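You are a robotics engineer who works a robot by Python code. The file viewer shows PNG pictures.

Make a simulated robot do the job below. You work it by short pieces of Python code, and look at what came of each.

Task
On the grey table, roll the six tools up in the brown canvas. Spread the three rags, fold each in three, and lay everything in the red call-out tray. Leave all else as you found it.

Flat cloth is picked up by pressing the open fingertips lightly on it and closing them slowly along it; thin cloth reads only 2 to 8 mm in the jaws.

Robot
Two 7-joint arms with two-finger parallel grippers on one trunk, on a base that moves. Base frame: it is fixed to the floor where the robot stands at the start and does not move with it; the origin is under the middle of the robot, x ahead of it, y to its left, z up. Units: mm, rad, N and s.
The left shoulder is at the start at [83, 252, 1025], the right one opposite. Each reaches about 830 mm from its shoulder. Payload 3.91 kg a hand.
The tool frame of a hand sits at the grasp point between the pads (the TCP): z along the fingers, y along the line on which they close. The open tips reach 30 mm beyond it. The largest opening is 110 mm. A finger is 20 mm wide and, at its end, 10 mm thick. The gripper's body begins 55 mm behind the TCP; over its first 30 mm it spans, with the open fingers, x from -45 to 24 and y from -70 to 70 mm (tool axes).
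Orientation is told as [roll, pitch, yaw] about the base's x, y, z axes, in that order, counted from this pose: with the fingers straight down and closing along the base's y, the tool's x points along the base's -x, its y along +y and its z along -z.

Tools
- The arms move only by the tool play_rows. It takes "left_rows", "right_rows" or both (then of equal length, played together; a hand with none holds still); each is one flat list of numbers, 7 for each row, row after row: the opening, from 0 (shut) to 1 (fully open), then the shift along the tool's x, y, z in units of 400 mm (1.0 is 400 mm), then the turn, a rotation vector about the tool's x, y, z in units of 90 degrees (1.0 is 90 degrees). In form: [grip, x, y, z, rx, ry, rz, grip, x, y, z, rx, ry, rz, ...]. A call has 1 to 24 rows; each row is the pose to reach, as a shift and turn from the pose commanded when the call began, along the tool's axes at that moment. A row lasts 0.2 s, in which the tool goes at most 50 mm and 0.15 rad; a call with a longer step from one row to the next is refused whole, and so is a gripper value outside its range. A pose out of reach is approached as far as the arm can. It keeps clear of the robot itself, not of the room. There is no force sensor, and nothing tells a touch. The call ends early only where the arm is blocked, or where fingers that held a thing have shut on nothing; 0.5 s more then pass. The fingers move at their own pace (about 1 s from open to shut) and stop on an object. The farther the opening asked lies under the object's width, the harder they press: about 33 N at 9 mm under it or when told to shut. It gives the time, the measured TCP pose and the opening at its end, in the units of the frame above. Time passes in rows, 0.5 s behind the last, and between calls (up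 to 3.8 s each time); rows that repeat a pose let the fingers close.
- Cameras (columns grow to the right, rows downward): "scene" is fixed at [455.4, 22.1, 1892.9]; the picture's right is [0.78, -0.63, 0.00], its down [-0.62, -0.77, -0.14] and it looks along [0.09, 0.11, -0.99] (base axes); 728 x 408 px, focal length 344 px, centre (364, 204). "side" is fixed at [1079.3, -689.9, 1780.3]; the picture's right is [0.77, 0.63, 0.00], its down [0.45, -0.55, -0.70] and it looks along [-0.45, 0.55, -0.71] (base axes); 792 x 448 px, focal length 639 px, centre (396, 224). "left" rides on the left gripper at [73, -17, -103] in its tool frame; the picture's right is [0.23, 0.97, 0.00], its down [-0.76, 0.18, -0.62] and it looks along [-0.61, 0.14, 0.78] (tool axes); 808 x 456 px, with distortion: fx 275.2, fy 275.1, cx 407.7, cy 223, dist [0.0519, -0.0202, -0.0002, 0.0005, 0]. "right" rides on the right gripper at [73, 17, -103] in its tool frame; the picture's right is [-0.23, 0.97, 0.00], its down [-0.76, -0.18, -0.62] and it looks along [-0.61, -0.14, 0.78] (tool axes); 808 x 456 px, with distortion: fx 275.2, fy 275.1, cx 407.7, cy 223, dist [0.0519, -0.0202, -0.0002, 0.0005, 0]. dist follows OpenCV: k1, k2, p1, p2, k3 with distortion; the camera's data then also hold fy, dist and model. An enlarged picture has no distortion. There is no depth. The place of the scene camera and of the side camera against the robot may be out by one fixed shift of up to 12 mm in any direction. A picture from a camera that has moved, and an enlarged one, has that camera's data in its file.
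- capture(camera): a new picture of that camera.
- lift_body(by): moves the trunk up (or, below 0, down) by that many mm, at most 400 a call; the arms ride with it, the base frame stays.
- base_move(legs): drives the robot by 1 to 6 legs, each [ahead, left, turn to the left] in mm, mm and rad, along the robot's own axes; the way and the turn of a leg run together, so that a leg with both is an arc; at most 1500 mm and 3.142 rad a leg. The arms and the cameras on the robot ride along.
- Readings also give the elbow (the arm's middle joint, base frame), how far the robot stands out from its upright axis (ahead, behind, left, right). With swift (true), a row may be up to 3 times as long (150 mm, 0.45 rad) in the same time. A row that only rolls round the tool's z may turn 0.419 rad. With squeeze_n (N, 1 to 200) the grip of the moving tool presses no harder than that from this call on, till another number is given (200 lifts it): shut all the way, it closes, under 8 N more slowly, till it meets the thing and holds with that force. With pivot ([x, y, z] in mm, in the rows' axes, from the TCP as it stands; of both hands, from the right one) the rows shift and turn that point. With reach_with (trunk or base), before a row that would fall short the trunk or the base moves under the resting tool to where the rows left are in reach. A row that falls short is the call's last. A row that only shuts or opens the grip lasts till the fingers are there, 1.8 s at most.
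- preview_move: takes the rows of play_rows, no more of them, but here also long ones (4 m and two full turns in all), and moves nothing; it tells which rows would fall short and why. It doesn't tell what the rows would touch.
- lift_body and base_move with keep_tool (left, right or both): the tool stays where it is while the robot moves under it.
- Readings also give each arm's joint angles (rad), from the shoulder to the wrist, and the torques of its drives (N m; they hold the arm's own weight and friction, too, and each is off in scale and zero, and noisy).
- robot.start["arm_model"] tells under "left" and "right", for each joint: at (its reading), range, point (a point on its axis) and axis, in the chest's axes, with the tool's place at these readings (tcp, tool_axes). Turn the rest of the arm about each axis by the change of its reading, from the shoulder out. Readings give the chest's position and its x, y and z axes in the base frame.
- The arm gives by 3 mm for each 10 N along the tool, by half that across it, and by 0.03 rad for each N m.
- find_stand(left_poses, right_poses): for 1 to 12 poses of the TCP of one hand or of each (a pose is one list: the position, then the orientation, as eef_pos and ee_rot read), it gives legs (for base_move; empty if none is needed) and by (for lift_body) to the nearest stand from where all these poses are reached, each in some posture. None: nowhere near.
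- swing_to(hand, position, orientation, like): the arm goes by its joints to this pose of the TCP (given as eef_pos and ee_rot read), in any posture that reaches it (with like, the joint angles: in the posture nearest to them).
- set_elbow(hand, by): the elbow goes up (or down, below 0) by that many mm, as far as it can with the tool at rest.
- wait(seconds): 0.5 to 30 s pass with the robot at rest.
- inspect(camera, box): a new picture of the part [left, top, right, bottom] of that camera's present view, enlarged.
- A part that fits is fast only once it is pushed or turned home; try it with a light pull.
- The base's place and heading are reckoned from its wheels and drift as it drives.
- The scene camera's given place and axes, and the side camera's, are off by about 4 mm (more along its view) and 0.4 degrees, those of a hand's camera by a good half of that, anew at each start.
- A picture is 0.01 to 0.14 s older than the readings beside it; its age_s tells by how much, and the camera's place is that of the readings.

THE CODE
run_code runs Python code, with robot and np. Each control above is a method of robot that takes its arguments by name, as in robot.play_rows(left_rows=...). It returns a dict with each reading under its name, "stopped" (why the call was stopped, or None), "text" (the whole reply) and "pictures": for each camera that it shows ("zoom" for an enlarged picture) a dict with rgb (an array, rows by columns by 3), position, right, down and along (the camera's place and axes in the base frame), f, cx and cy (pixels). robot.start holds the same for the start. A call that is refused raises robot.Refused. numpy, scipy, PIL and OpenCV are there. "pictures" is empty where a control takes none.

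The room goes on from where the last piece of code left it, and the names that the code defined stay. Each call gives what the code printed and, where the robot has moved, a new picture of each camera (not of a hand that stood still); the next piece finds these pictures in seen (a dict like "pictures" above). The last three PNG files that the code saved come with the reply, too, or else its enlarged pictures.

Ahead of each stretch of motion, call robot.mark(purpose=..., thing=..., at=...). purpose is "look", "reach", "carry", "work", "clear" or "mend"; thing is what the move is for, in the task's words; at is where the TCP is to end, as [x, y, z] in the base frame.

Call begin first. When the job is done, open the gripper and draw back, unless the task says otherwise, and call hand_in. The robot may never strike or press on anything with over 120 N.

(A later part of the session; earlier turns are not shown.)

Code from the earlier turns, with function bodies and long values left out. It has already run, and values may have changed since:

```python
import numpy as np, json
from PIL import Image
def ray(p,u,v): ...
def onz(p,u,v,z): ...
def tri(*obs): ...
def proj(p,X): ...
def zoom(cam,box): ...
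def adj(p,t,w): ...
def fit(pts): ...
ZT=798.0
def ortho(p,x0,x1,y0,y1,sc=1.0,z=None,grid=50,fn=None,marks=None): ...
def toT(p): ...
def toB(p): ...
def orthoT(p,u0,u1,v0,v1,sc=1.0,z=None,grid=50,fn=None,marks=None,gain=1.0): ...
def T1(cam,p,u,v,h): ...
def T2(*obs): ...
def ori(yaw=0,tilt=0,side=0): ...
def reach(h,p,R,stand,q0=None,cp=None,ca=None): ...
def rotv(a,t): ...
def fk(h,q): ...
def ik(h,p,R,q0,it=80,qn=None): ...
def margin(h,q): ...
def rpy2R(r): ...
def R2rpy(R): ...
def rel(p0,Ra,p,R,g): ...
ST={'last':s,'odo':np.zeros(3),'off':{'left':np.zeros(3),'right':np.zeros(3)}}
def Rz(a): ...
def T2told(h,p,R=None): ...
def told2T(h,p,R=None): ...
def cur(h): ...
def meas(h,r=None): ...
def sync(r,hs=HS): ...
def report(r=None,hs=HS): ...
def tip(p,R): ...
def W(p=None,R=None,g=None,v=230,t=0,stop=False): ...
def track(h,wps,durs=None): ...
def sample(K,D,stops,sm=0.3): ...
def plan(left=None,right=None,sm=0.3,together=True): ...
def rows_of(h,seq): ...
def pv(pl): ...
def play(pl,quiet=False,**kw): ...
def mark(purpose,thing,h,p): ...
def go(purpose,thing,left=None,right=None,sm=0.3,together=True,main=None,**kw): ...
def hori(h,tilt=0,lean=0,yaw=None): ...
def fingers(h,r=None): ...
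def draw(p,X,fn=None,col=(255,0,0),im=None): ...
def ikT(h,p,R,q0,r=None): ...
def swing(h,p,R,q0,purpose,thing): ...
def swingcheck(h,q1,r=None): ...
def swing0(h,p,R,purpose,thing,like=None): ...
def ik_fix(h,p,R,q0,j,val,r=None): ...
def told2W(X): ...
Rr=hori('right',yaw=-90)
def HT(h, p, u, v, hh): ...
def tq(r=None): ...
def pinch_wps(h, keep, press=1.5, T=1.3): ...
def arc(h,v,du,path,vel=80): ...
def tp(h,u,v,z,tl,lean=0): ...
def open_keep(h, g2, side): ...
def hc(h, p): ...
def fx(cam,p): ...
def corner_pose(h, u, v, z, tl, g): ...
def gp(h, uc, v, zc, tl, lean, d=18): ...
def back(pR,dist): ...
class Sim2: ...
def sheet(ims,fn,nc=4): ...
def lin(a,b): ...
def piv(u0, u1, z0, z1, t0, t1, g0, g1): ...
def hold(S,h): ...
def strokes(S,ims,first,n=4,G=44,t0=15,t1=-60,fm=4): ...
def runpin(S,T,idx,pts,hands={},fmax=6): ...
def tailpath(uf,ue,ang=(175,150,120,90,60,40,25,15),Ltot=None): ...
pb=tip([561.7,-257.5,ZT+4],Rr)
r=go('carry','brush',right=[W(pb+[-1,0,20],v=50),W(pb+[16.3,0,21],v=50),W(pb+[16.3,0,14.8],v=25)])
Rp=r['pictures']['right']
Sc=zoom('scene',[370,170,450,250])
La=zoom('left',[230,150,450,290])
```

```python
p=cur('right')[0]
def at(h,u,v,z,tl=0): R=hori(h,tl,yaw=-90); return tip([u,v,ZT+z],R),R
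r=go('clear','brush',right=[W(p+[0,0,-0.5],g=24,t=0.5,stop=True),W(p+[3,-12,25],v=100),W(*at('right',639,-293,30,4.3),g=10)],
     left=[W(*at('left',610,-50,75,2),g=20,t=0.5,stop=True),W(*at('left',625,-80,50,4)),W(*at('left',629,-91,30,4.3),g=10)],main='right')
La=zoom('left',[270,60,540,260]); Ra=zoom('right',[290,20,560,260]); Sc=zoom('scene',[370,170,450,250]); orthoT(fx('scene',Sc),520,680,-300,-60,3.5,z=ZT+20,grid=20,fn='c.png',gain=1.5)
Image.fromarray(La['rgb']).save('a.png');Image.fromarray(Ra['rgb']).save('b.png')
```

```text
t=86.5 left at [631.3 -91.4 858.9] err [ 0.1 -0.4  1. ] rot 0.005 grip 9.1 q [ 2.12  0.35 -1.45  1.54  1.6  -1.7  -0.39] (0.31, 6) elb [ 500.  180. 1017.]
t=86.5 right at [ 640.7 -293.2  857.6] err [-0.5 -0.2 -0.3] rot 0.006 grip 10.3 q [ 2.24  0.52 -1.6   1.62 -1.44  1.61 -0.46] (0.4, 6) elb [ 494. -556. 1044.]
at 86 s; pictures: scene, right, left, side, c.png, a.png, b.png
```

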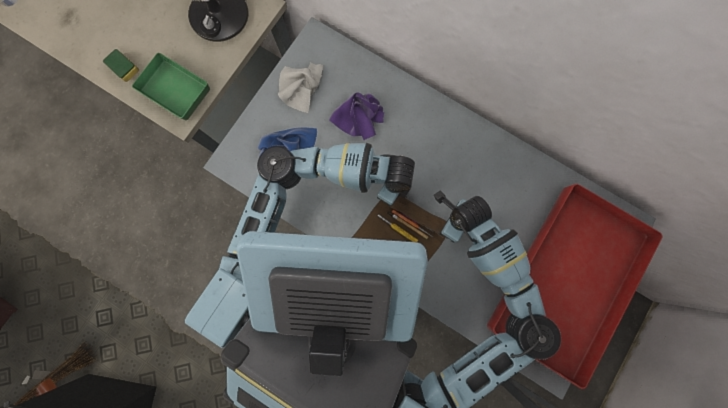

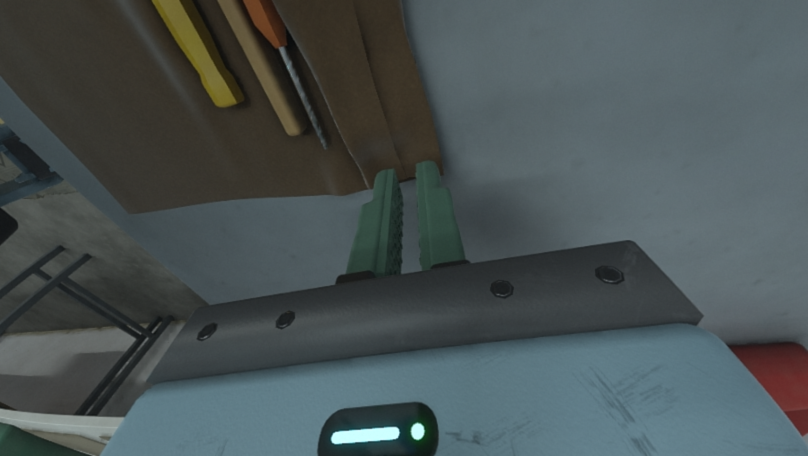

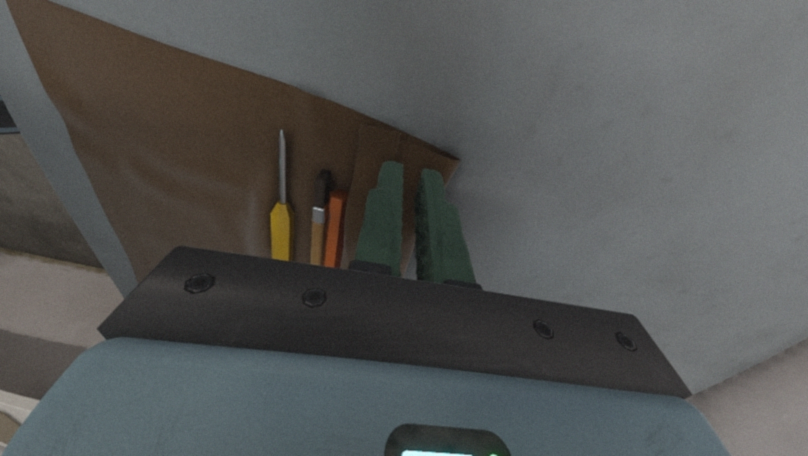

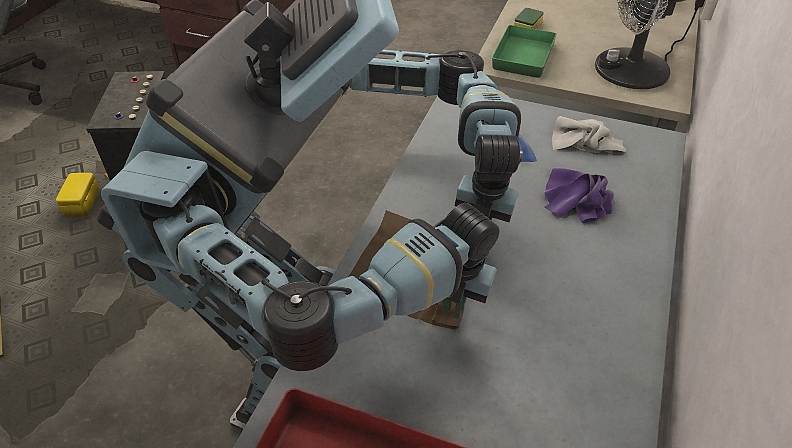

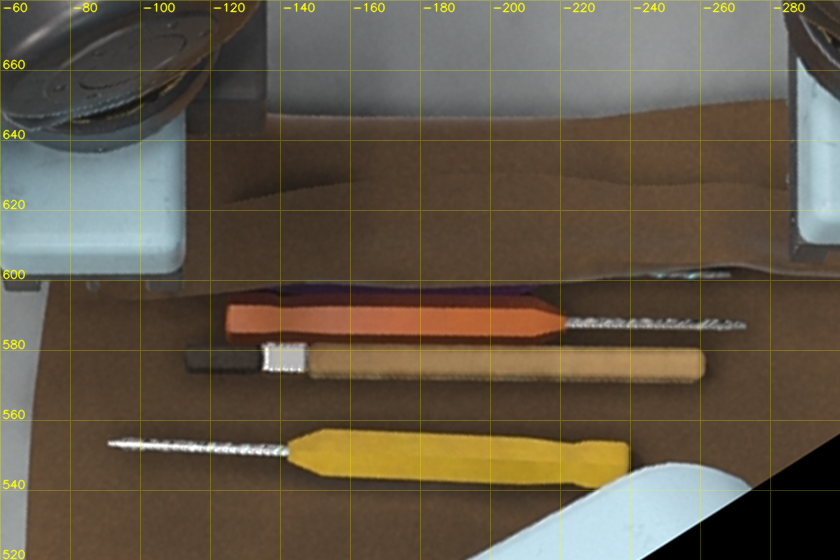

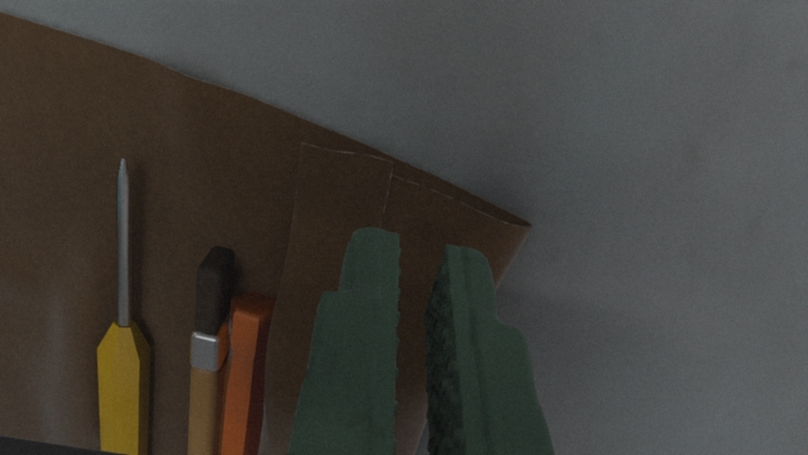

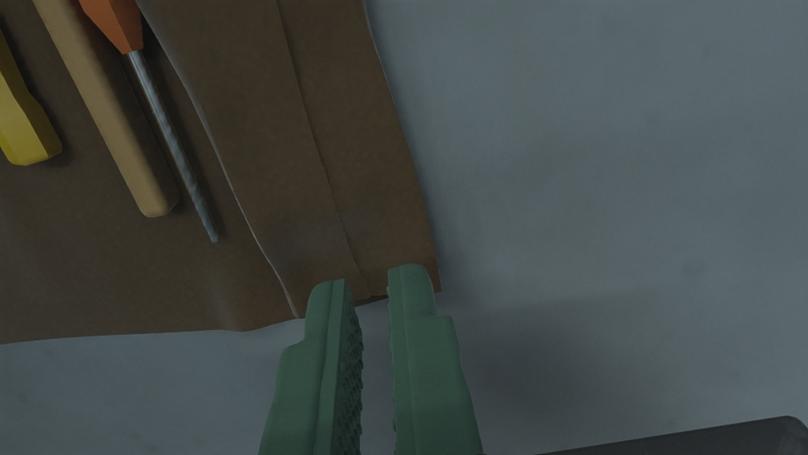

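```python
print('L crease',HT('left',La,302,143,4),HT('left',La,290,240,5),'edge',HT('left',La,392,160,5),HT('left',La,385,220,5),'fold',HT('left',La,528,225,4))
print('R crease',HT('right',Ra,298,315,4),HT('right',Ra,255,240,8),'edge',HT('right',Ra,368,293,5),HT('right',Ra,345,235,7),'fold',HT('right',Ra,440,290,4))
```

```text
L crease [596.37 -79.29 802.  ] [ 596.53 -106.72  803.  ] edge [619.62 -77.39 803.  ] [621.2 -93.9 803. ] fold [658.9  -85.76 802.  ]
R crease [ 606.18 -309.89  802.  ] [ 602.9  -278.96  806.  ] edge [ 632.71 -305.35  803.  ] [ 630.82 -283.25  805.  ] fold [ 656.35 -309.21  802.  ]
at 86 s; pictures: none, as the robot has not moved
```

```python
wl=[W(*at('left',628,-91,-1.2,4.3),v=50,stop=True),W(*at('left',616,-91,-1.4,2.2),g=34,t=.8),W(*at('left',604,-91,-1.6,1.3),g=58,t=.8)]
wr=[W(*at('right',638.5,-293,-1.0,4.3),v=50,stop=True),W(*at('right',625.5,-293,-1.2,2.2),g=36,t=.8),W(*at('right',612.5,-293,-1.4,1.3),g=62,t=.8)]
r=go('mend','brown canvas',left=wl,right=wr)
Sc=zoom('scene',[370,170,450,250]); orthoT(fx('scene',Sc),520,680,-300,-60,3.5,z=ZT+15,grid=20,fn='c.png',gain=1.5)
```

```text
t=89.8 left at [605.6 -91.6 830. ] err [ 0.9 -0.6  3.6] rot 0.010 grip 55.9 q [ 2.07  0.4  -1.47  1.71  1.5  -1.64 -0.29] (0.37, 6) elb [494. 195. 999.]
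t=89.8 right at [ 613.7 -293.2  829.5] err [ 0.5 -0.2  2.9] rot 0.010 grip 61.8 q [ 2.2   0.57 -1.62  1.79 -1.54  1.53 -0.35] (0.48, 6) elb [ 486. -573. 1031.]
at 90 s; pictures: scene, right, left, side, c.png
```

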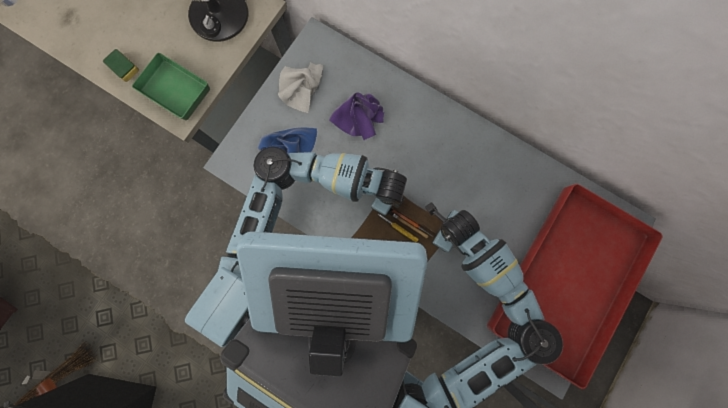

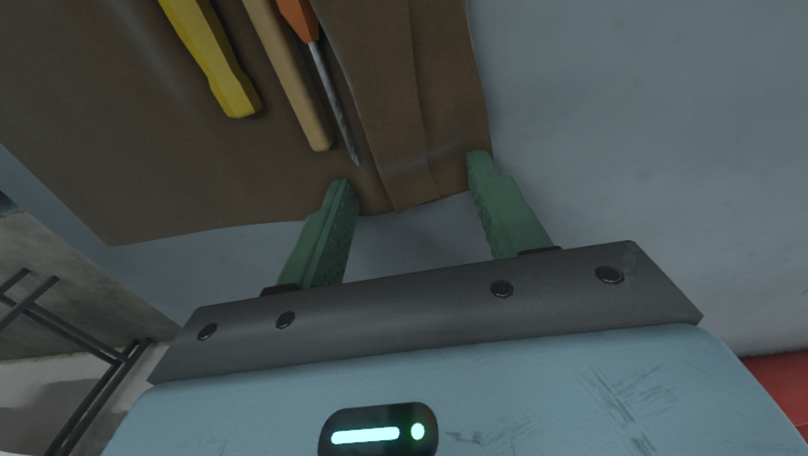

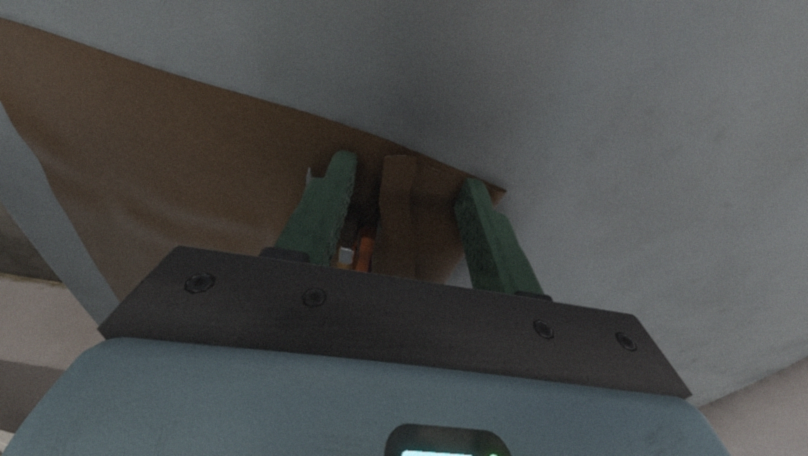

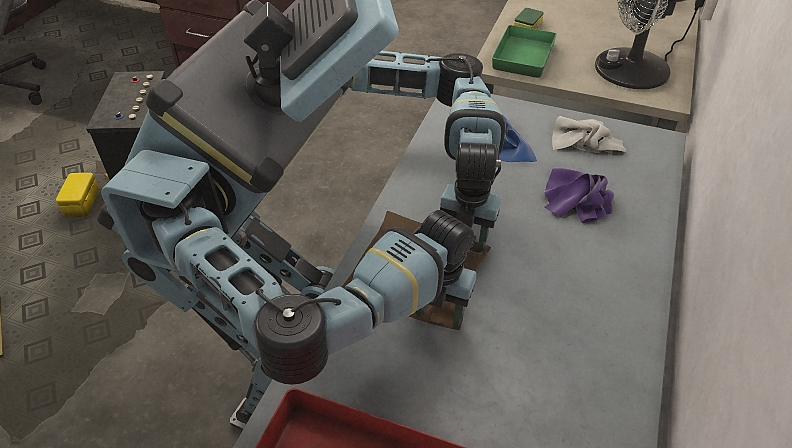

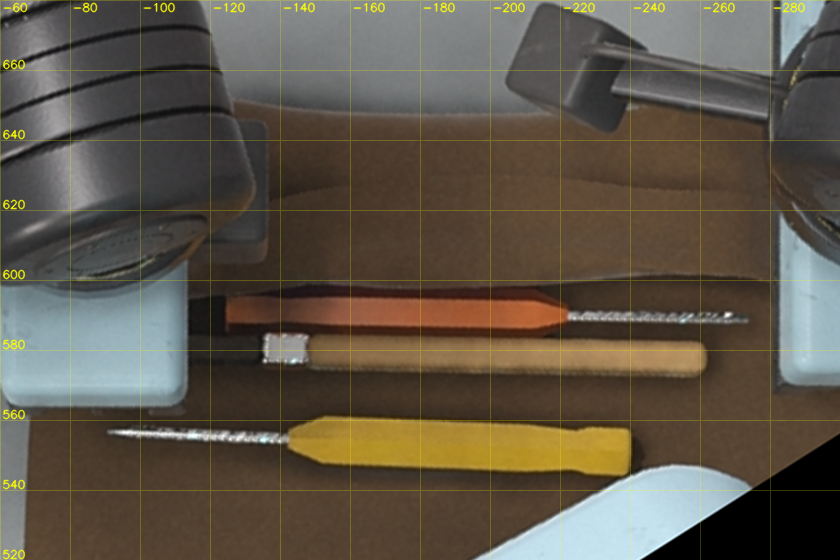

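```python
pL=cur('left')[0];pR=cur('right')[0]; Rv=hori('left',yaw=0)
wl=[W(pL+[0,0,35],v=120),W([520,-30,915],hori('left',yaw=-50),32),W(tip([430,-40,ZT+60],Rv),Rv)]
wr=[W(pR+[0,0,35],v=120),W(*at('right',592,-215,45),g=100),W(*at('right',586,-175,30),g=100,v=100)]
r=go('mend','brown canvas',left=wl,right=wr,main='right')
Ra=zoom('right',[380,0,640,220]); Sd=zoom('side',[430,235,510,335])
```

```text
t=94.7 left at [429.6 -40.4 889.6] err [-0.4 -0.4  1.6] rot 0.008 grip 32.1 q [ 2.23  0.63 -1.42  2.41  1.73 -1.65  1.78] (0.1, 4) elb [ 462.  266. 1048.]
t=94.7 right at [ 585.3 -175.2  858. ] err [-0.7 -0.2  0. ] rot 0.006 grip 99.6 q [ 2.25  0.27 -1.59  1.7  -1.49  1.56 -0.13] (0.45, 6) elb [ 517. -477. 1048.]
at 95 s; pictures: scene, right, left, side, 210_zoom.png, 211_zoom.png
```

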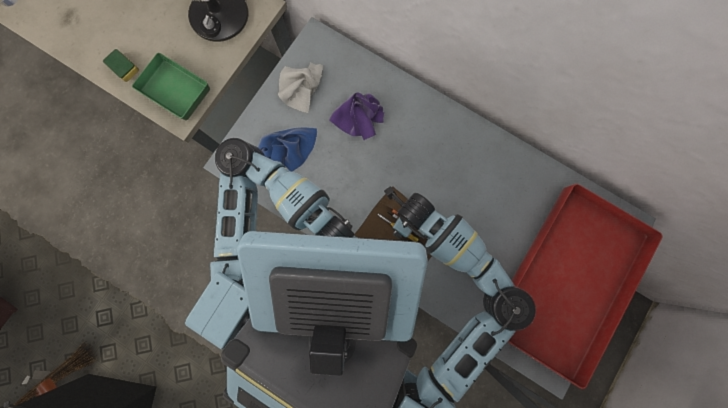

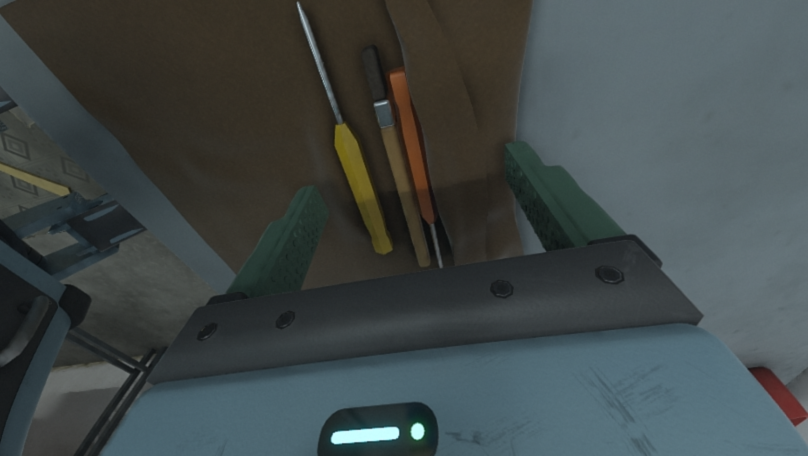

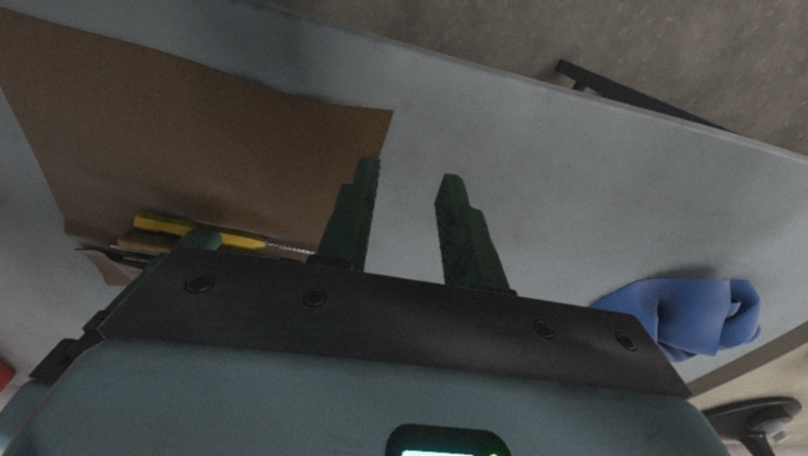

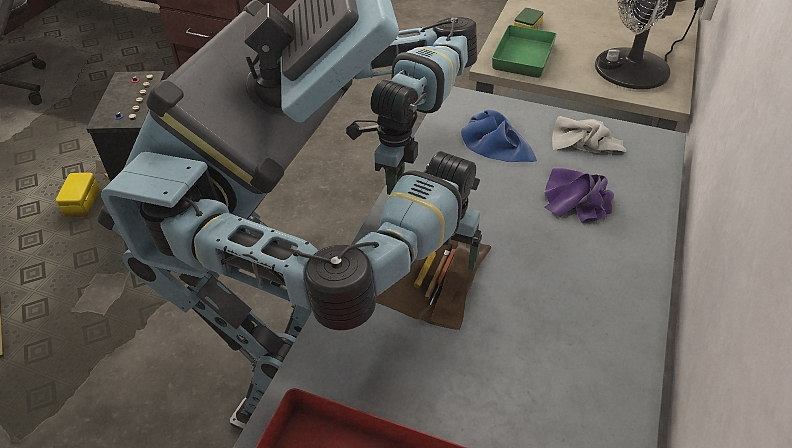

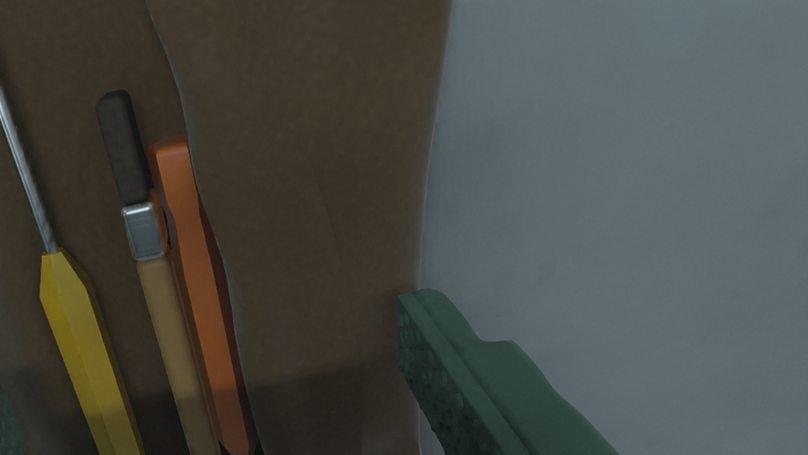

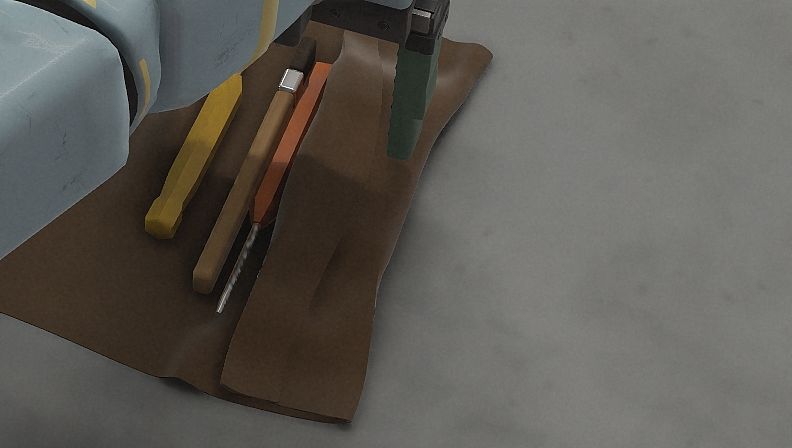

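```python
print(T2(('side',Sd,340,238),('right',seen['right'],487,205)), T1('side',Sd,325,272,14),T1('side',Sd,325,272,11),T1('side',Sd,312,305,10))
def ff(u,v,z): return at('right',u-50,v,z)    # far finger's inner face at u
wr=[W(*ff(638,-243,27),v=120),W(*ff(638,-243,6.5),v=50,stop=True),W(*ff(628,-243,8.5),v=25),W(*ff(622,-243,15),v=25),W(*ff(611,-243,23),v=30),W(*ff(596,-243,24),v=30)]
r=go('mend','brown canvas',right=wr)
Ra=zoom('right',[330,0,640,260]); Sd=zoom('side',[420,225,510,335])
```

```text
(array([ 628.39, -218.55,  808.52]), [1.8, 1.8]) [ 626.61 -241.91  812.  ] [ 626.09 -239.56  809.  ] [ 625.92 -257.78  808.  ]
t=98.7 right at [ 545.6 -243.5  852.1] err [-0.4 -0.5  0.1] rot 0.007 grip 99.6 q [ 2.25  0.49 -1.6   1.99 -1.5   1.55 -0.06] (0.46, 6) elb [ 496. -549. 1046.]
at 99 s; pictures: scene, right, side, 215_zoom.png, 216_zoom.png
```

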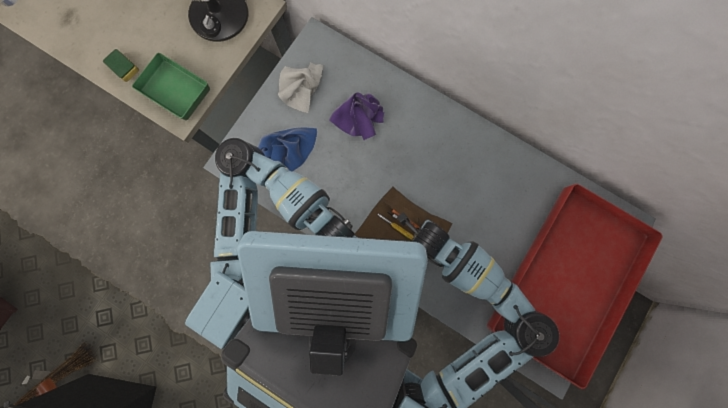

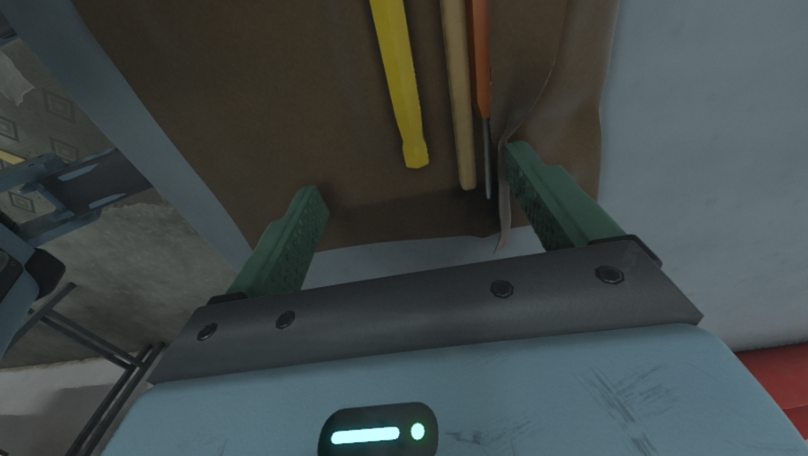

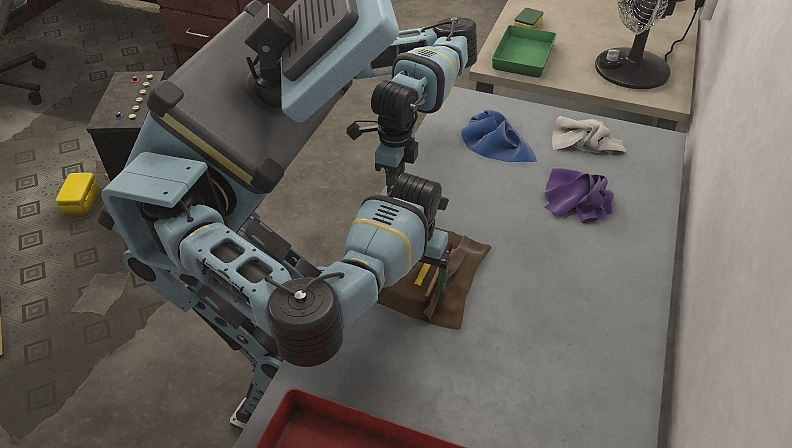

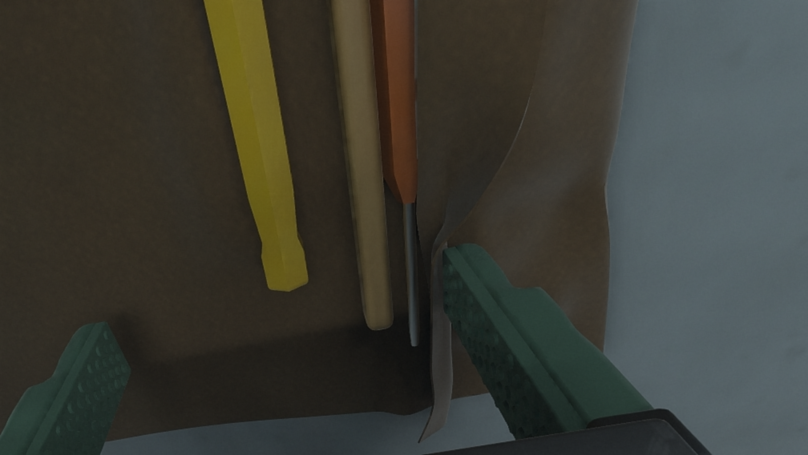

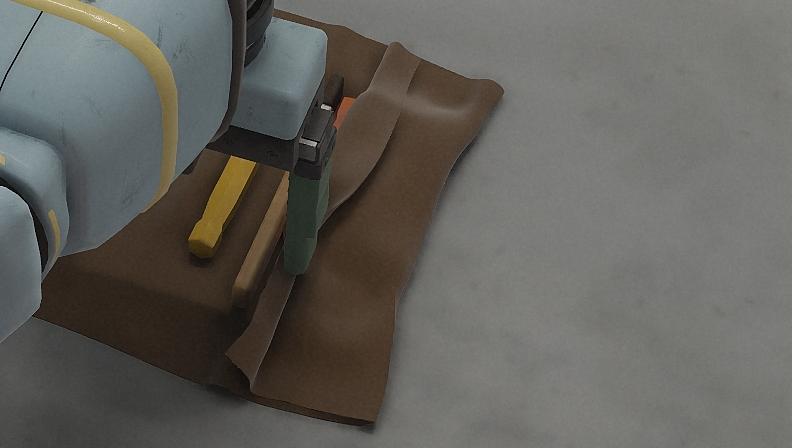

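```python
wr=[W(*ff(597,-215,21.5),v=40),W(*ff(596,-135,21),v=50),W(*ff(592,-112,19),v=40)]
r=go('mend','brown canvas',right=wr)
Ra=zoom('right',[330,40,640,300]); Sd=zoom('side',[420,225,510,335])
```

```text
t=102.5 right at [ 541.2 -112.5  847.7] err [-0.8 -0.5  0.7] rot 0.006 grip 99.6 q [ 2.25  0.1  -1.61  1.7  -1.49  1.52  0.03] (0.48, 6) elb [ 522. -421. 1048.]
at 103 s; pictures: scene, right, side, 220_zoom.png, 221_zoom.png
```

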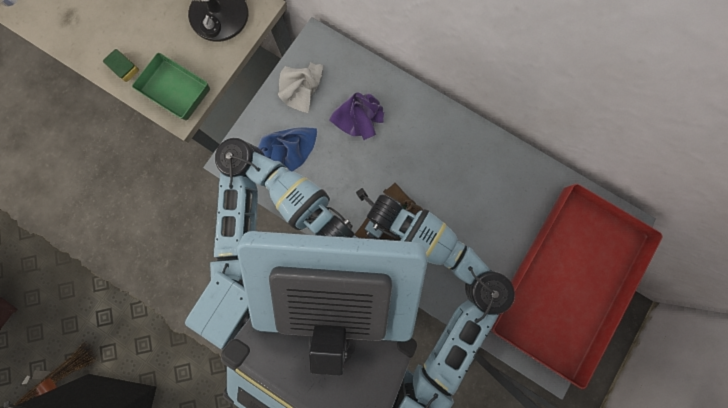

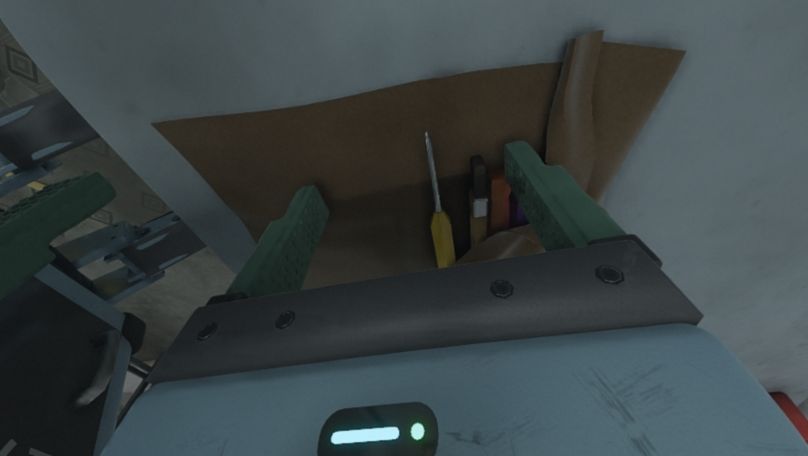

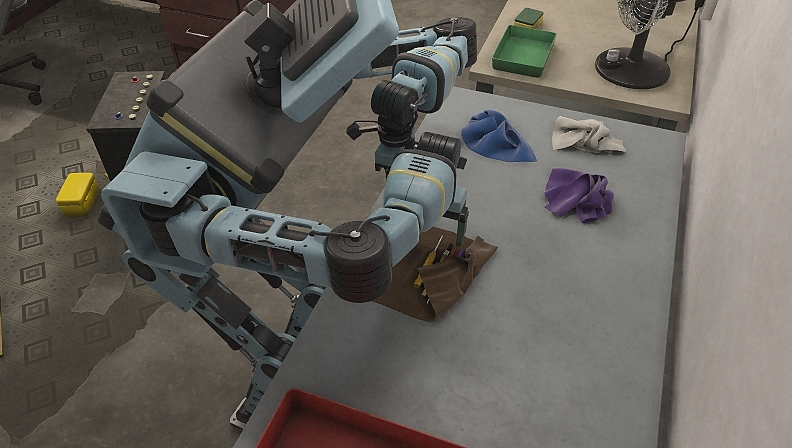

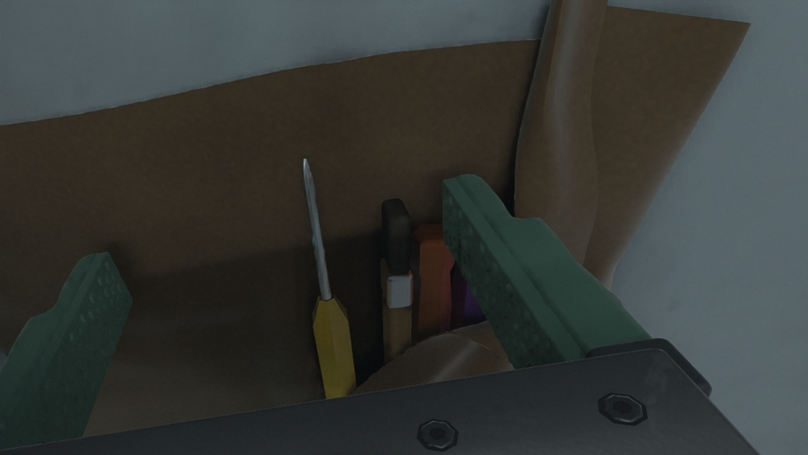

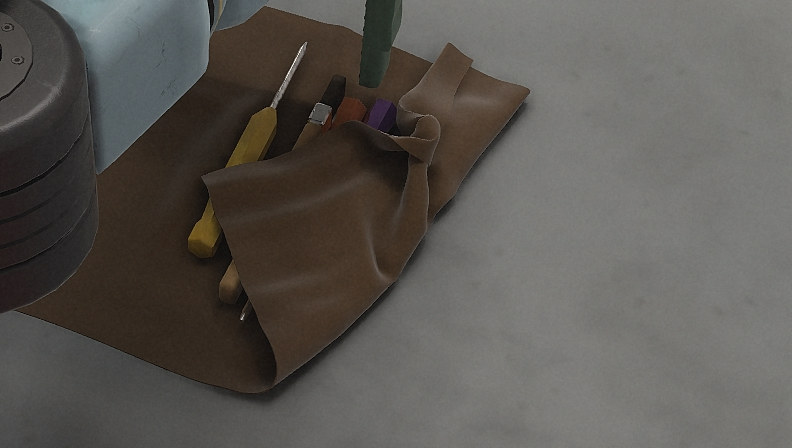

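```python
p=cur('right')[0]
r=go('mend','brown canvas',right=[W(p+[0,0,45],v=150),W(*at('right',545,-300,100),g=34)])
Sd=zoom('side',[410,220,510,335]); Sc=zoom('scene',[365,165,460,260]); orthoT(fx('scene',Sc),520,690,-320,-40,3.2,z=ZT+12,grid=20,fn='c.png',gain=1.6); Image.fromarray(Sd['rgb']).save('a.png')
```

```text
t=104.6 right at [ 544.7 -301.2  928.2] err [-0.3 -1.2  0.2] rot 0.007 grip 40.5 q [ 2.35  0.66 -1.48  2.04 -1.35  1.68 -0.17] (0.33, 6) elb [ 467. -597. 1078.]
at 105 s; pictures: scene, right, side, c.png, a.png
```

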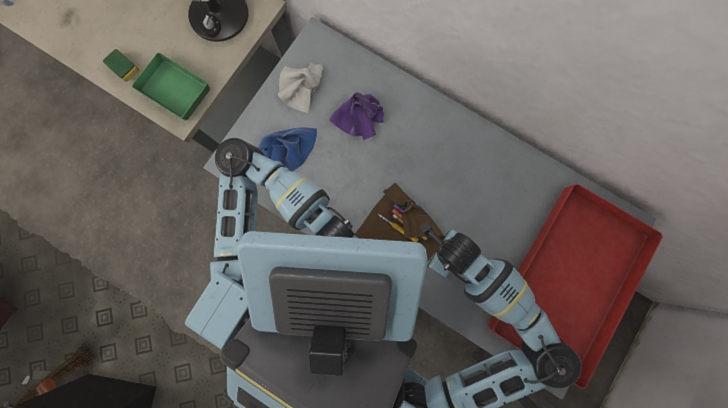

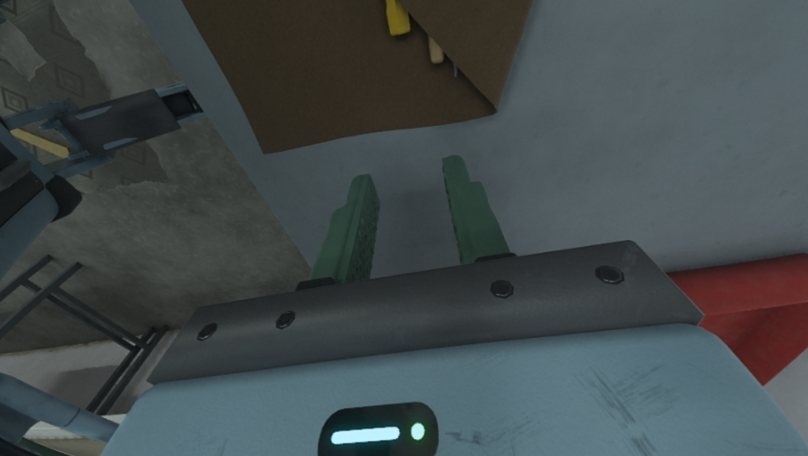

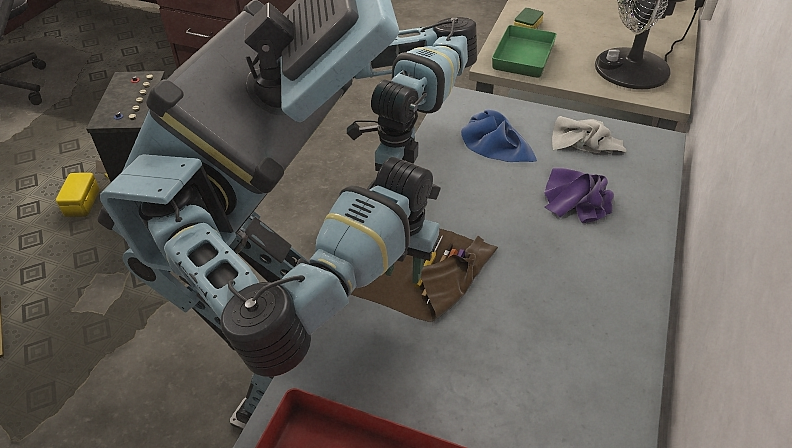

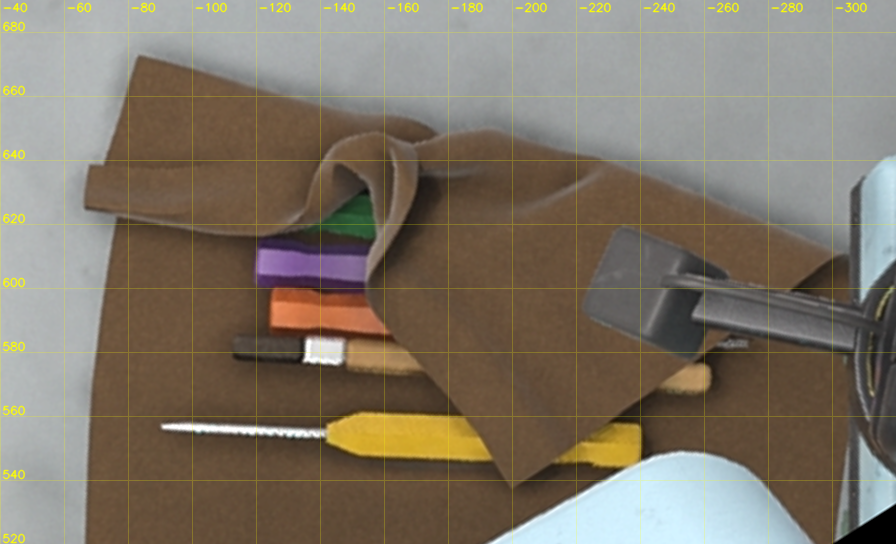

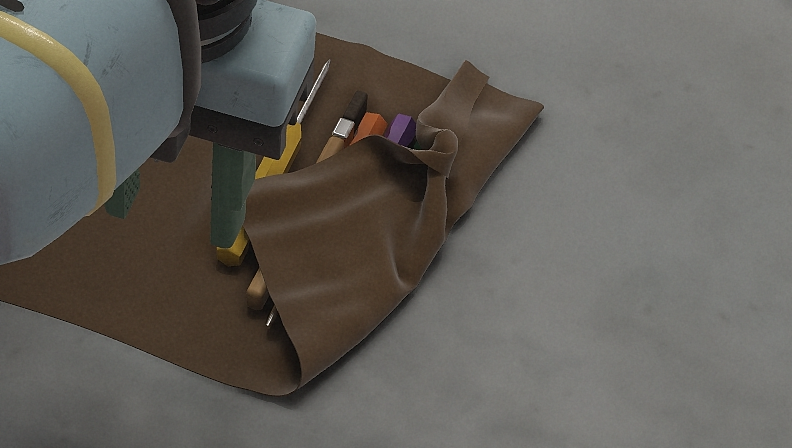

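```python
def o2px(p,u,v,z): return proj(fx('scene',p),toB([u,v,z]))[0]
Sf=zoom('side',[455,222,505,272]); Sg=zoom('scene',[378,175,412,209]); 
print('R corner',tri((fx('scene',Sc),*o2px(Sc,538,-200,ZT+12)),(fx('side',Sd),243,188)))
X,e=tri((fx('scene',Sc),*o2px(Sc,538,-200,ZT+12)),(fx('side',Sd),243,188)); print(toT(X))
for a,b in (((639,-67.5),(489,77)),((625,-66),(467,60)),((672.5,-83),(543,103))):
    X,e=tri((fx('scene',Sc),*o2px(Sc,*a,ZT+12)),(fx('side',Sd),*b)); print(toT(X),e)
Lb=zoom('left',[100,170,400,300])
```

```text
R corner (array([576.06, -14.02, 810.8 ]), [3.1, 3.1])
[ 540.86 -198.79  810.8 ]
[640.29 -67.22 800.24] [0.6, 0.6]
[625.98 -65.67 806.59] [0.4, 0.4]
[672.85 -82.97 807.63] [0.2, 0.2]
at 105 s; pictures: 228_zoom.png, 229_zoom.png, 230_zoom.png
```

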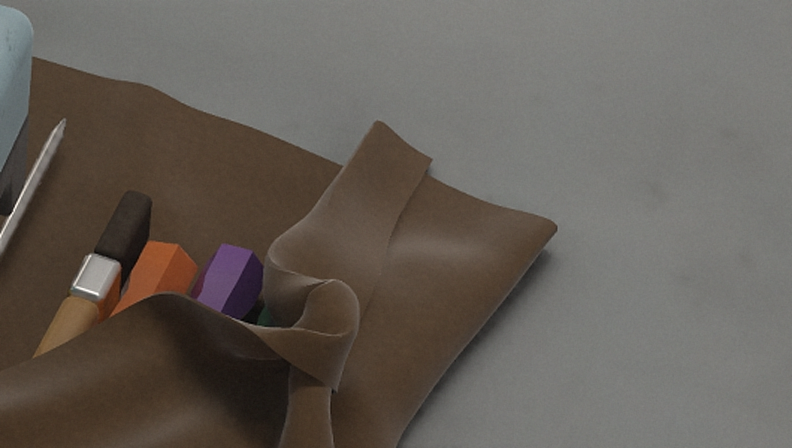

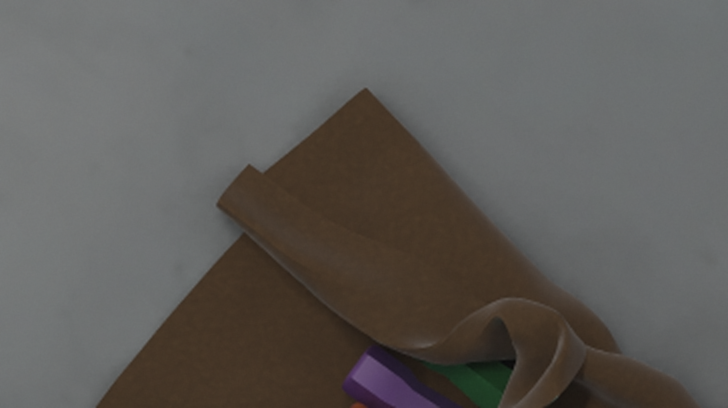

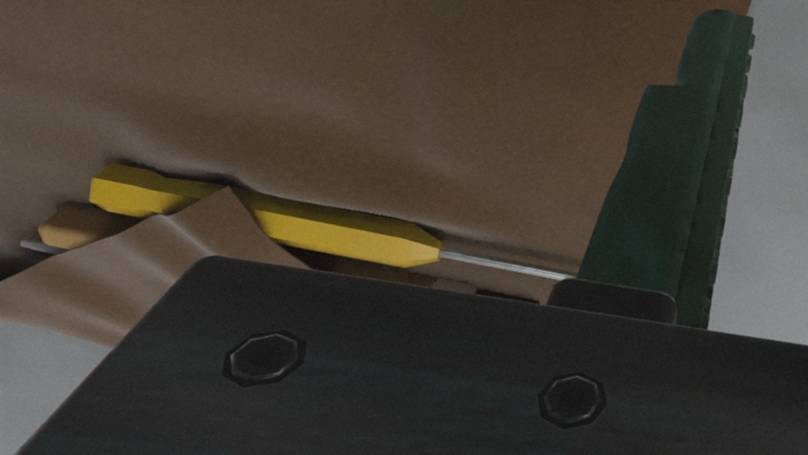

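```python
X,e=tri((fx('scene',Sc),*o2px(Sc,538,-200,ZT+12)),(fx('left',Lb),230,186)); print(toT(X),e)
Sd0=Sd
for tl in (-55,-50,-45):
    R=Rz(np.radians(0))@hori('right',tl,yaw=-90)
    print(tl,pv(plan(right=[W(tip([525,-200,ZT+40],R),R,24),W(tip([550,-200,ZT+20],R))]))[:150])
orthoT(fx('scene',Sc),520,610,-260,-140,7,z=ZT+17,grid=10,fn='c.png',gain=1.6);
```

```text
[ 537.22 -200.59  811.94] [1.0, 1.0]
-55 every row is in reach
-50 every row is in reach
-45 every row is in reach
at 105 s; pictures: scene, side, c.png
```

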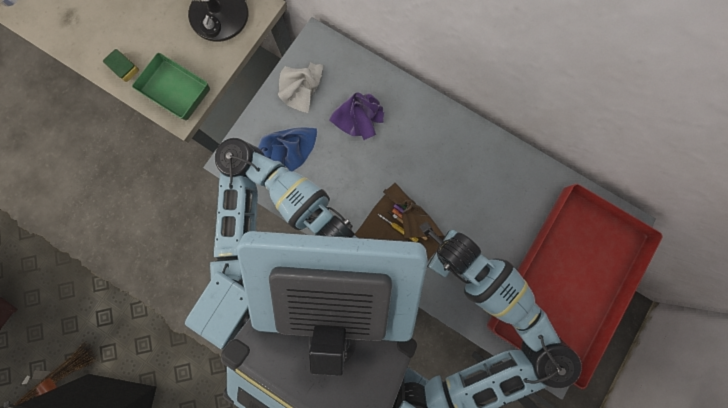

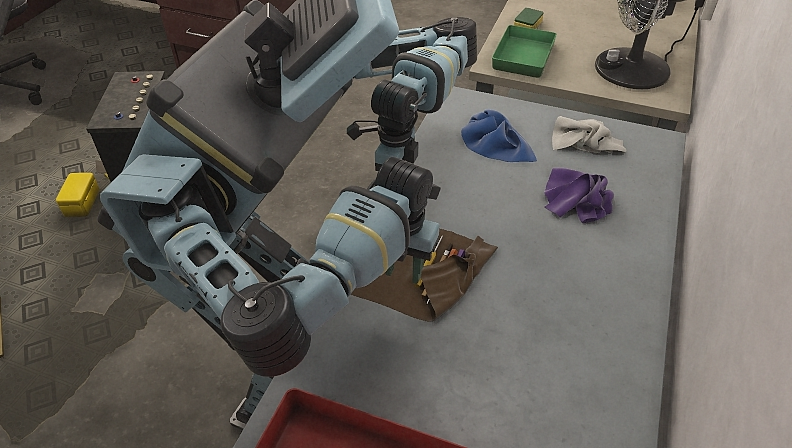

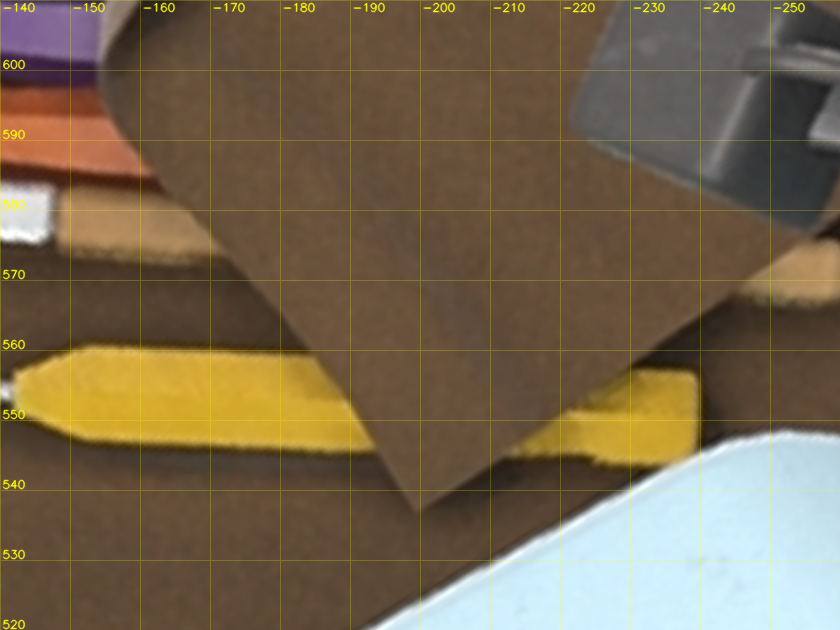

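```python
def lowfin(h,u,v,z,tl,g,yaw=0):
    # pose with the lower finger's inner tip edge at (u,v,z)
    R=Rz(np.radians(yaw))@hori(h,tl,yaw=-90); y=R[:,1]*np.sign(R[:,1][2])
    return np.array([u,v,ZT+z])+y*g/2-30*R[:,2],R
wl=[W([540,-20,925],hori('left',yaw=-50)),W(*at('left',628,-68,60),g=32),W(*at('left',629,-73,22),v=100)]
wr=[W(*lowfin('right',540,-290,70,-15,30),g=30),W(*lowfin('right',520,-205,45,-45,24),g=24),W(*lowfin('right',526,-201,12,-45,24),v=80)]
r=go('mend','brown canvas',left=wl,right=wr,main='right')
La=zoom('left',[290,80,530,260]); Ra=zoom('right',[290,60,530,260])
```

```text
t=108.2 left at [629.  -73.1 851.1] err [-0.  -0.1  1.1] rot 0.006 grip 32.1 q [ 2.11  0.42 -1.45  1.65  1.52 -1.66 -0.36] (0.34, 6) elb [ 493.  203. 1013.]
t=108.2 right at [ 513.2 -201.1  839.9] err [-0.1 -0.1  0.2] rot 0.003 grip 23.6 q [ 2.33  0.22 -1.88  2.38 -2.3   1.73  0.64] (0.13, 4) elb [ 516. -461. 1069.]
at 108 s; pictures: scene, right, left, side, 237_zoom.png, 238_zoom.png
```

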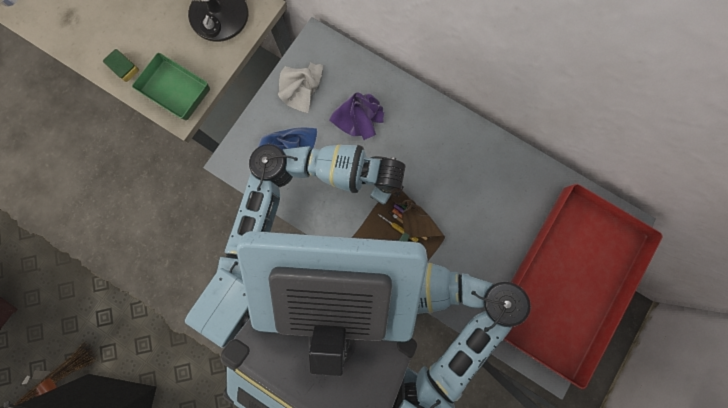

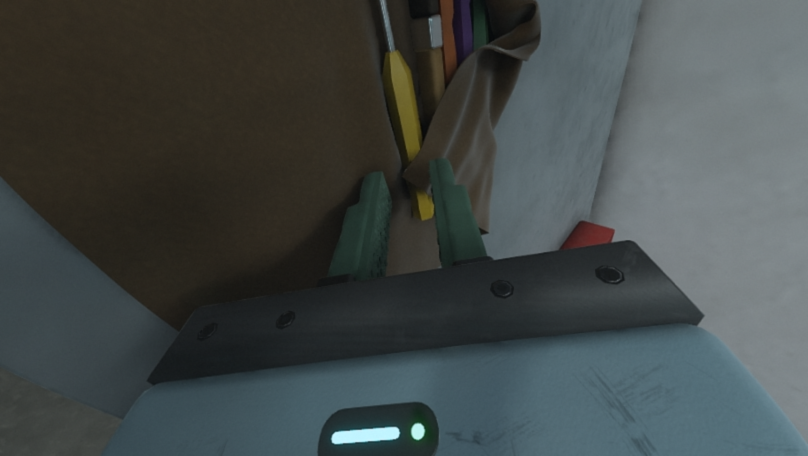

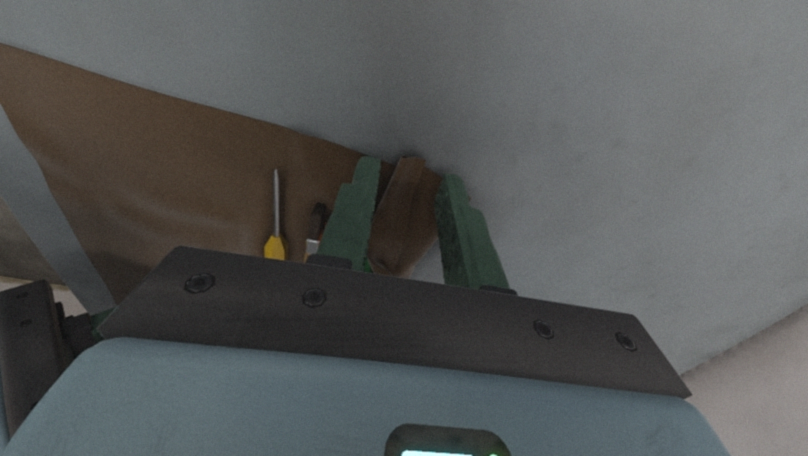

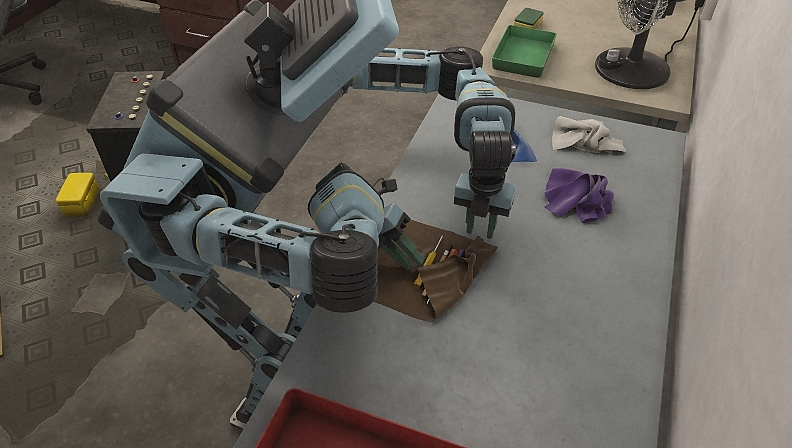

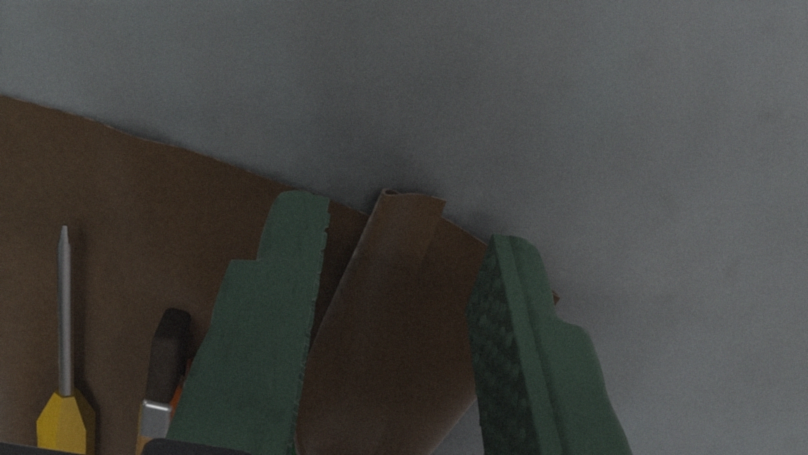

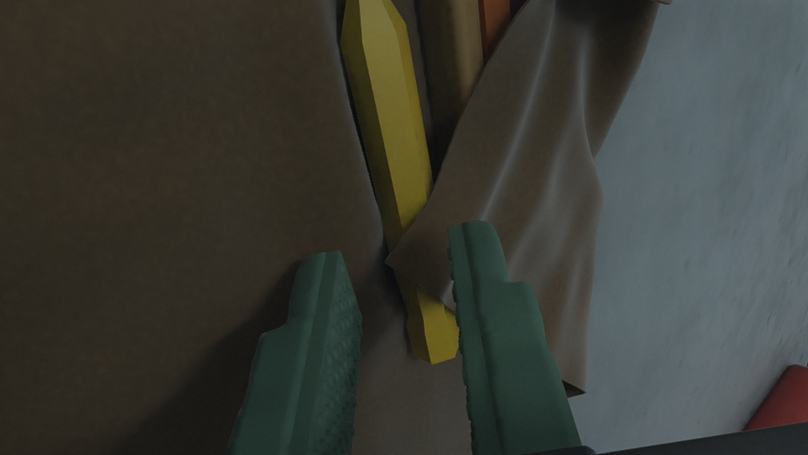

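```python
wr=[W(*lowfin('right',530,-202,10,-45,24),v=40),W(*lowfin('right',556,-202,10,-45,24),v=30,stop=True),W(*lowfin('right',556,-202,10.5,-45,3),g=0,t=1.0)]
wl=[W(*at('left',628.5,-74,12),v=40),W(*at('left',628.5,-74,1.4),v=30,stop=True),W(*at('left',642,-74,1.4),g=0,t=1.0)]
r=go('mend','brown canvas',left=wl,right=wr,main='right',squeeze_n=30)
La=zoom('left',[290,80,530,260]); Ra=zoom('right',[290,60,530,260])
```

```text
t=111.8 left at [642.  -74.5 830.8] err [ 0.  -0.5  1.4] rot 0.002 grip 5.5 q [ 2.08  0.4  -1.47  1.59  1.49 -1.64 -0.4 ] (0.37, 6) elb [ 494.  196. 1002.]
t=111.8 right at [ 534.5 -202.3  833.5] err [-1.3 -0.3  2.7] rot 0.009 grip 1.7 q [ 2.32  0.25 -1.9   2.33 -2.34  1.68  0.59] (0.18, 4) elb [ 516. -472. 1064.]
at 112 s; pictures: scene, right, left, side, 242_zoom.png, 243_zoom.png
```

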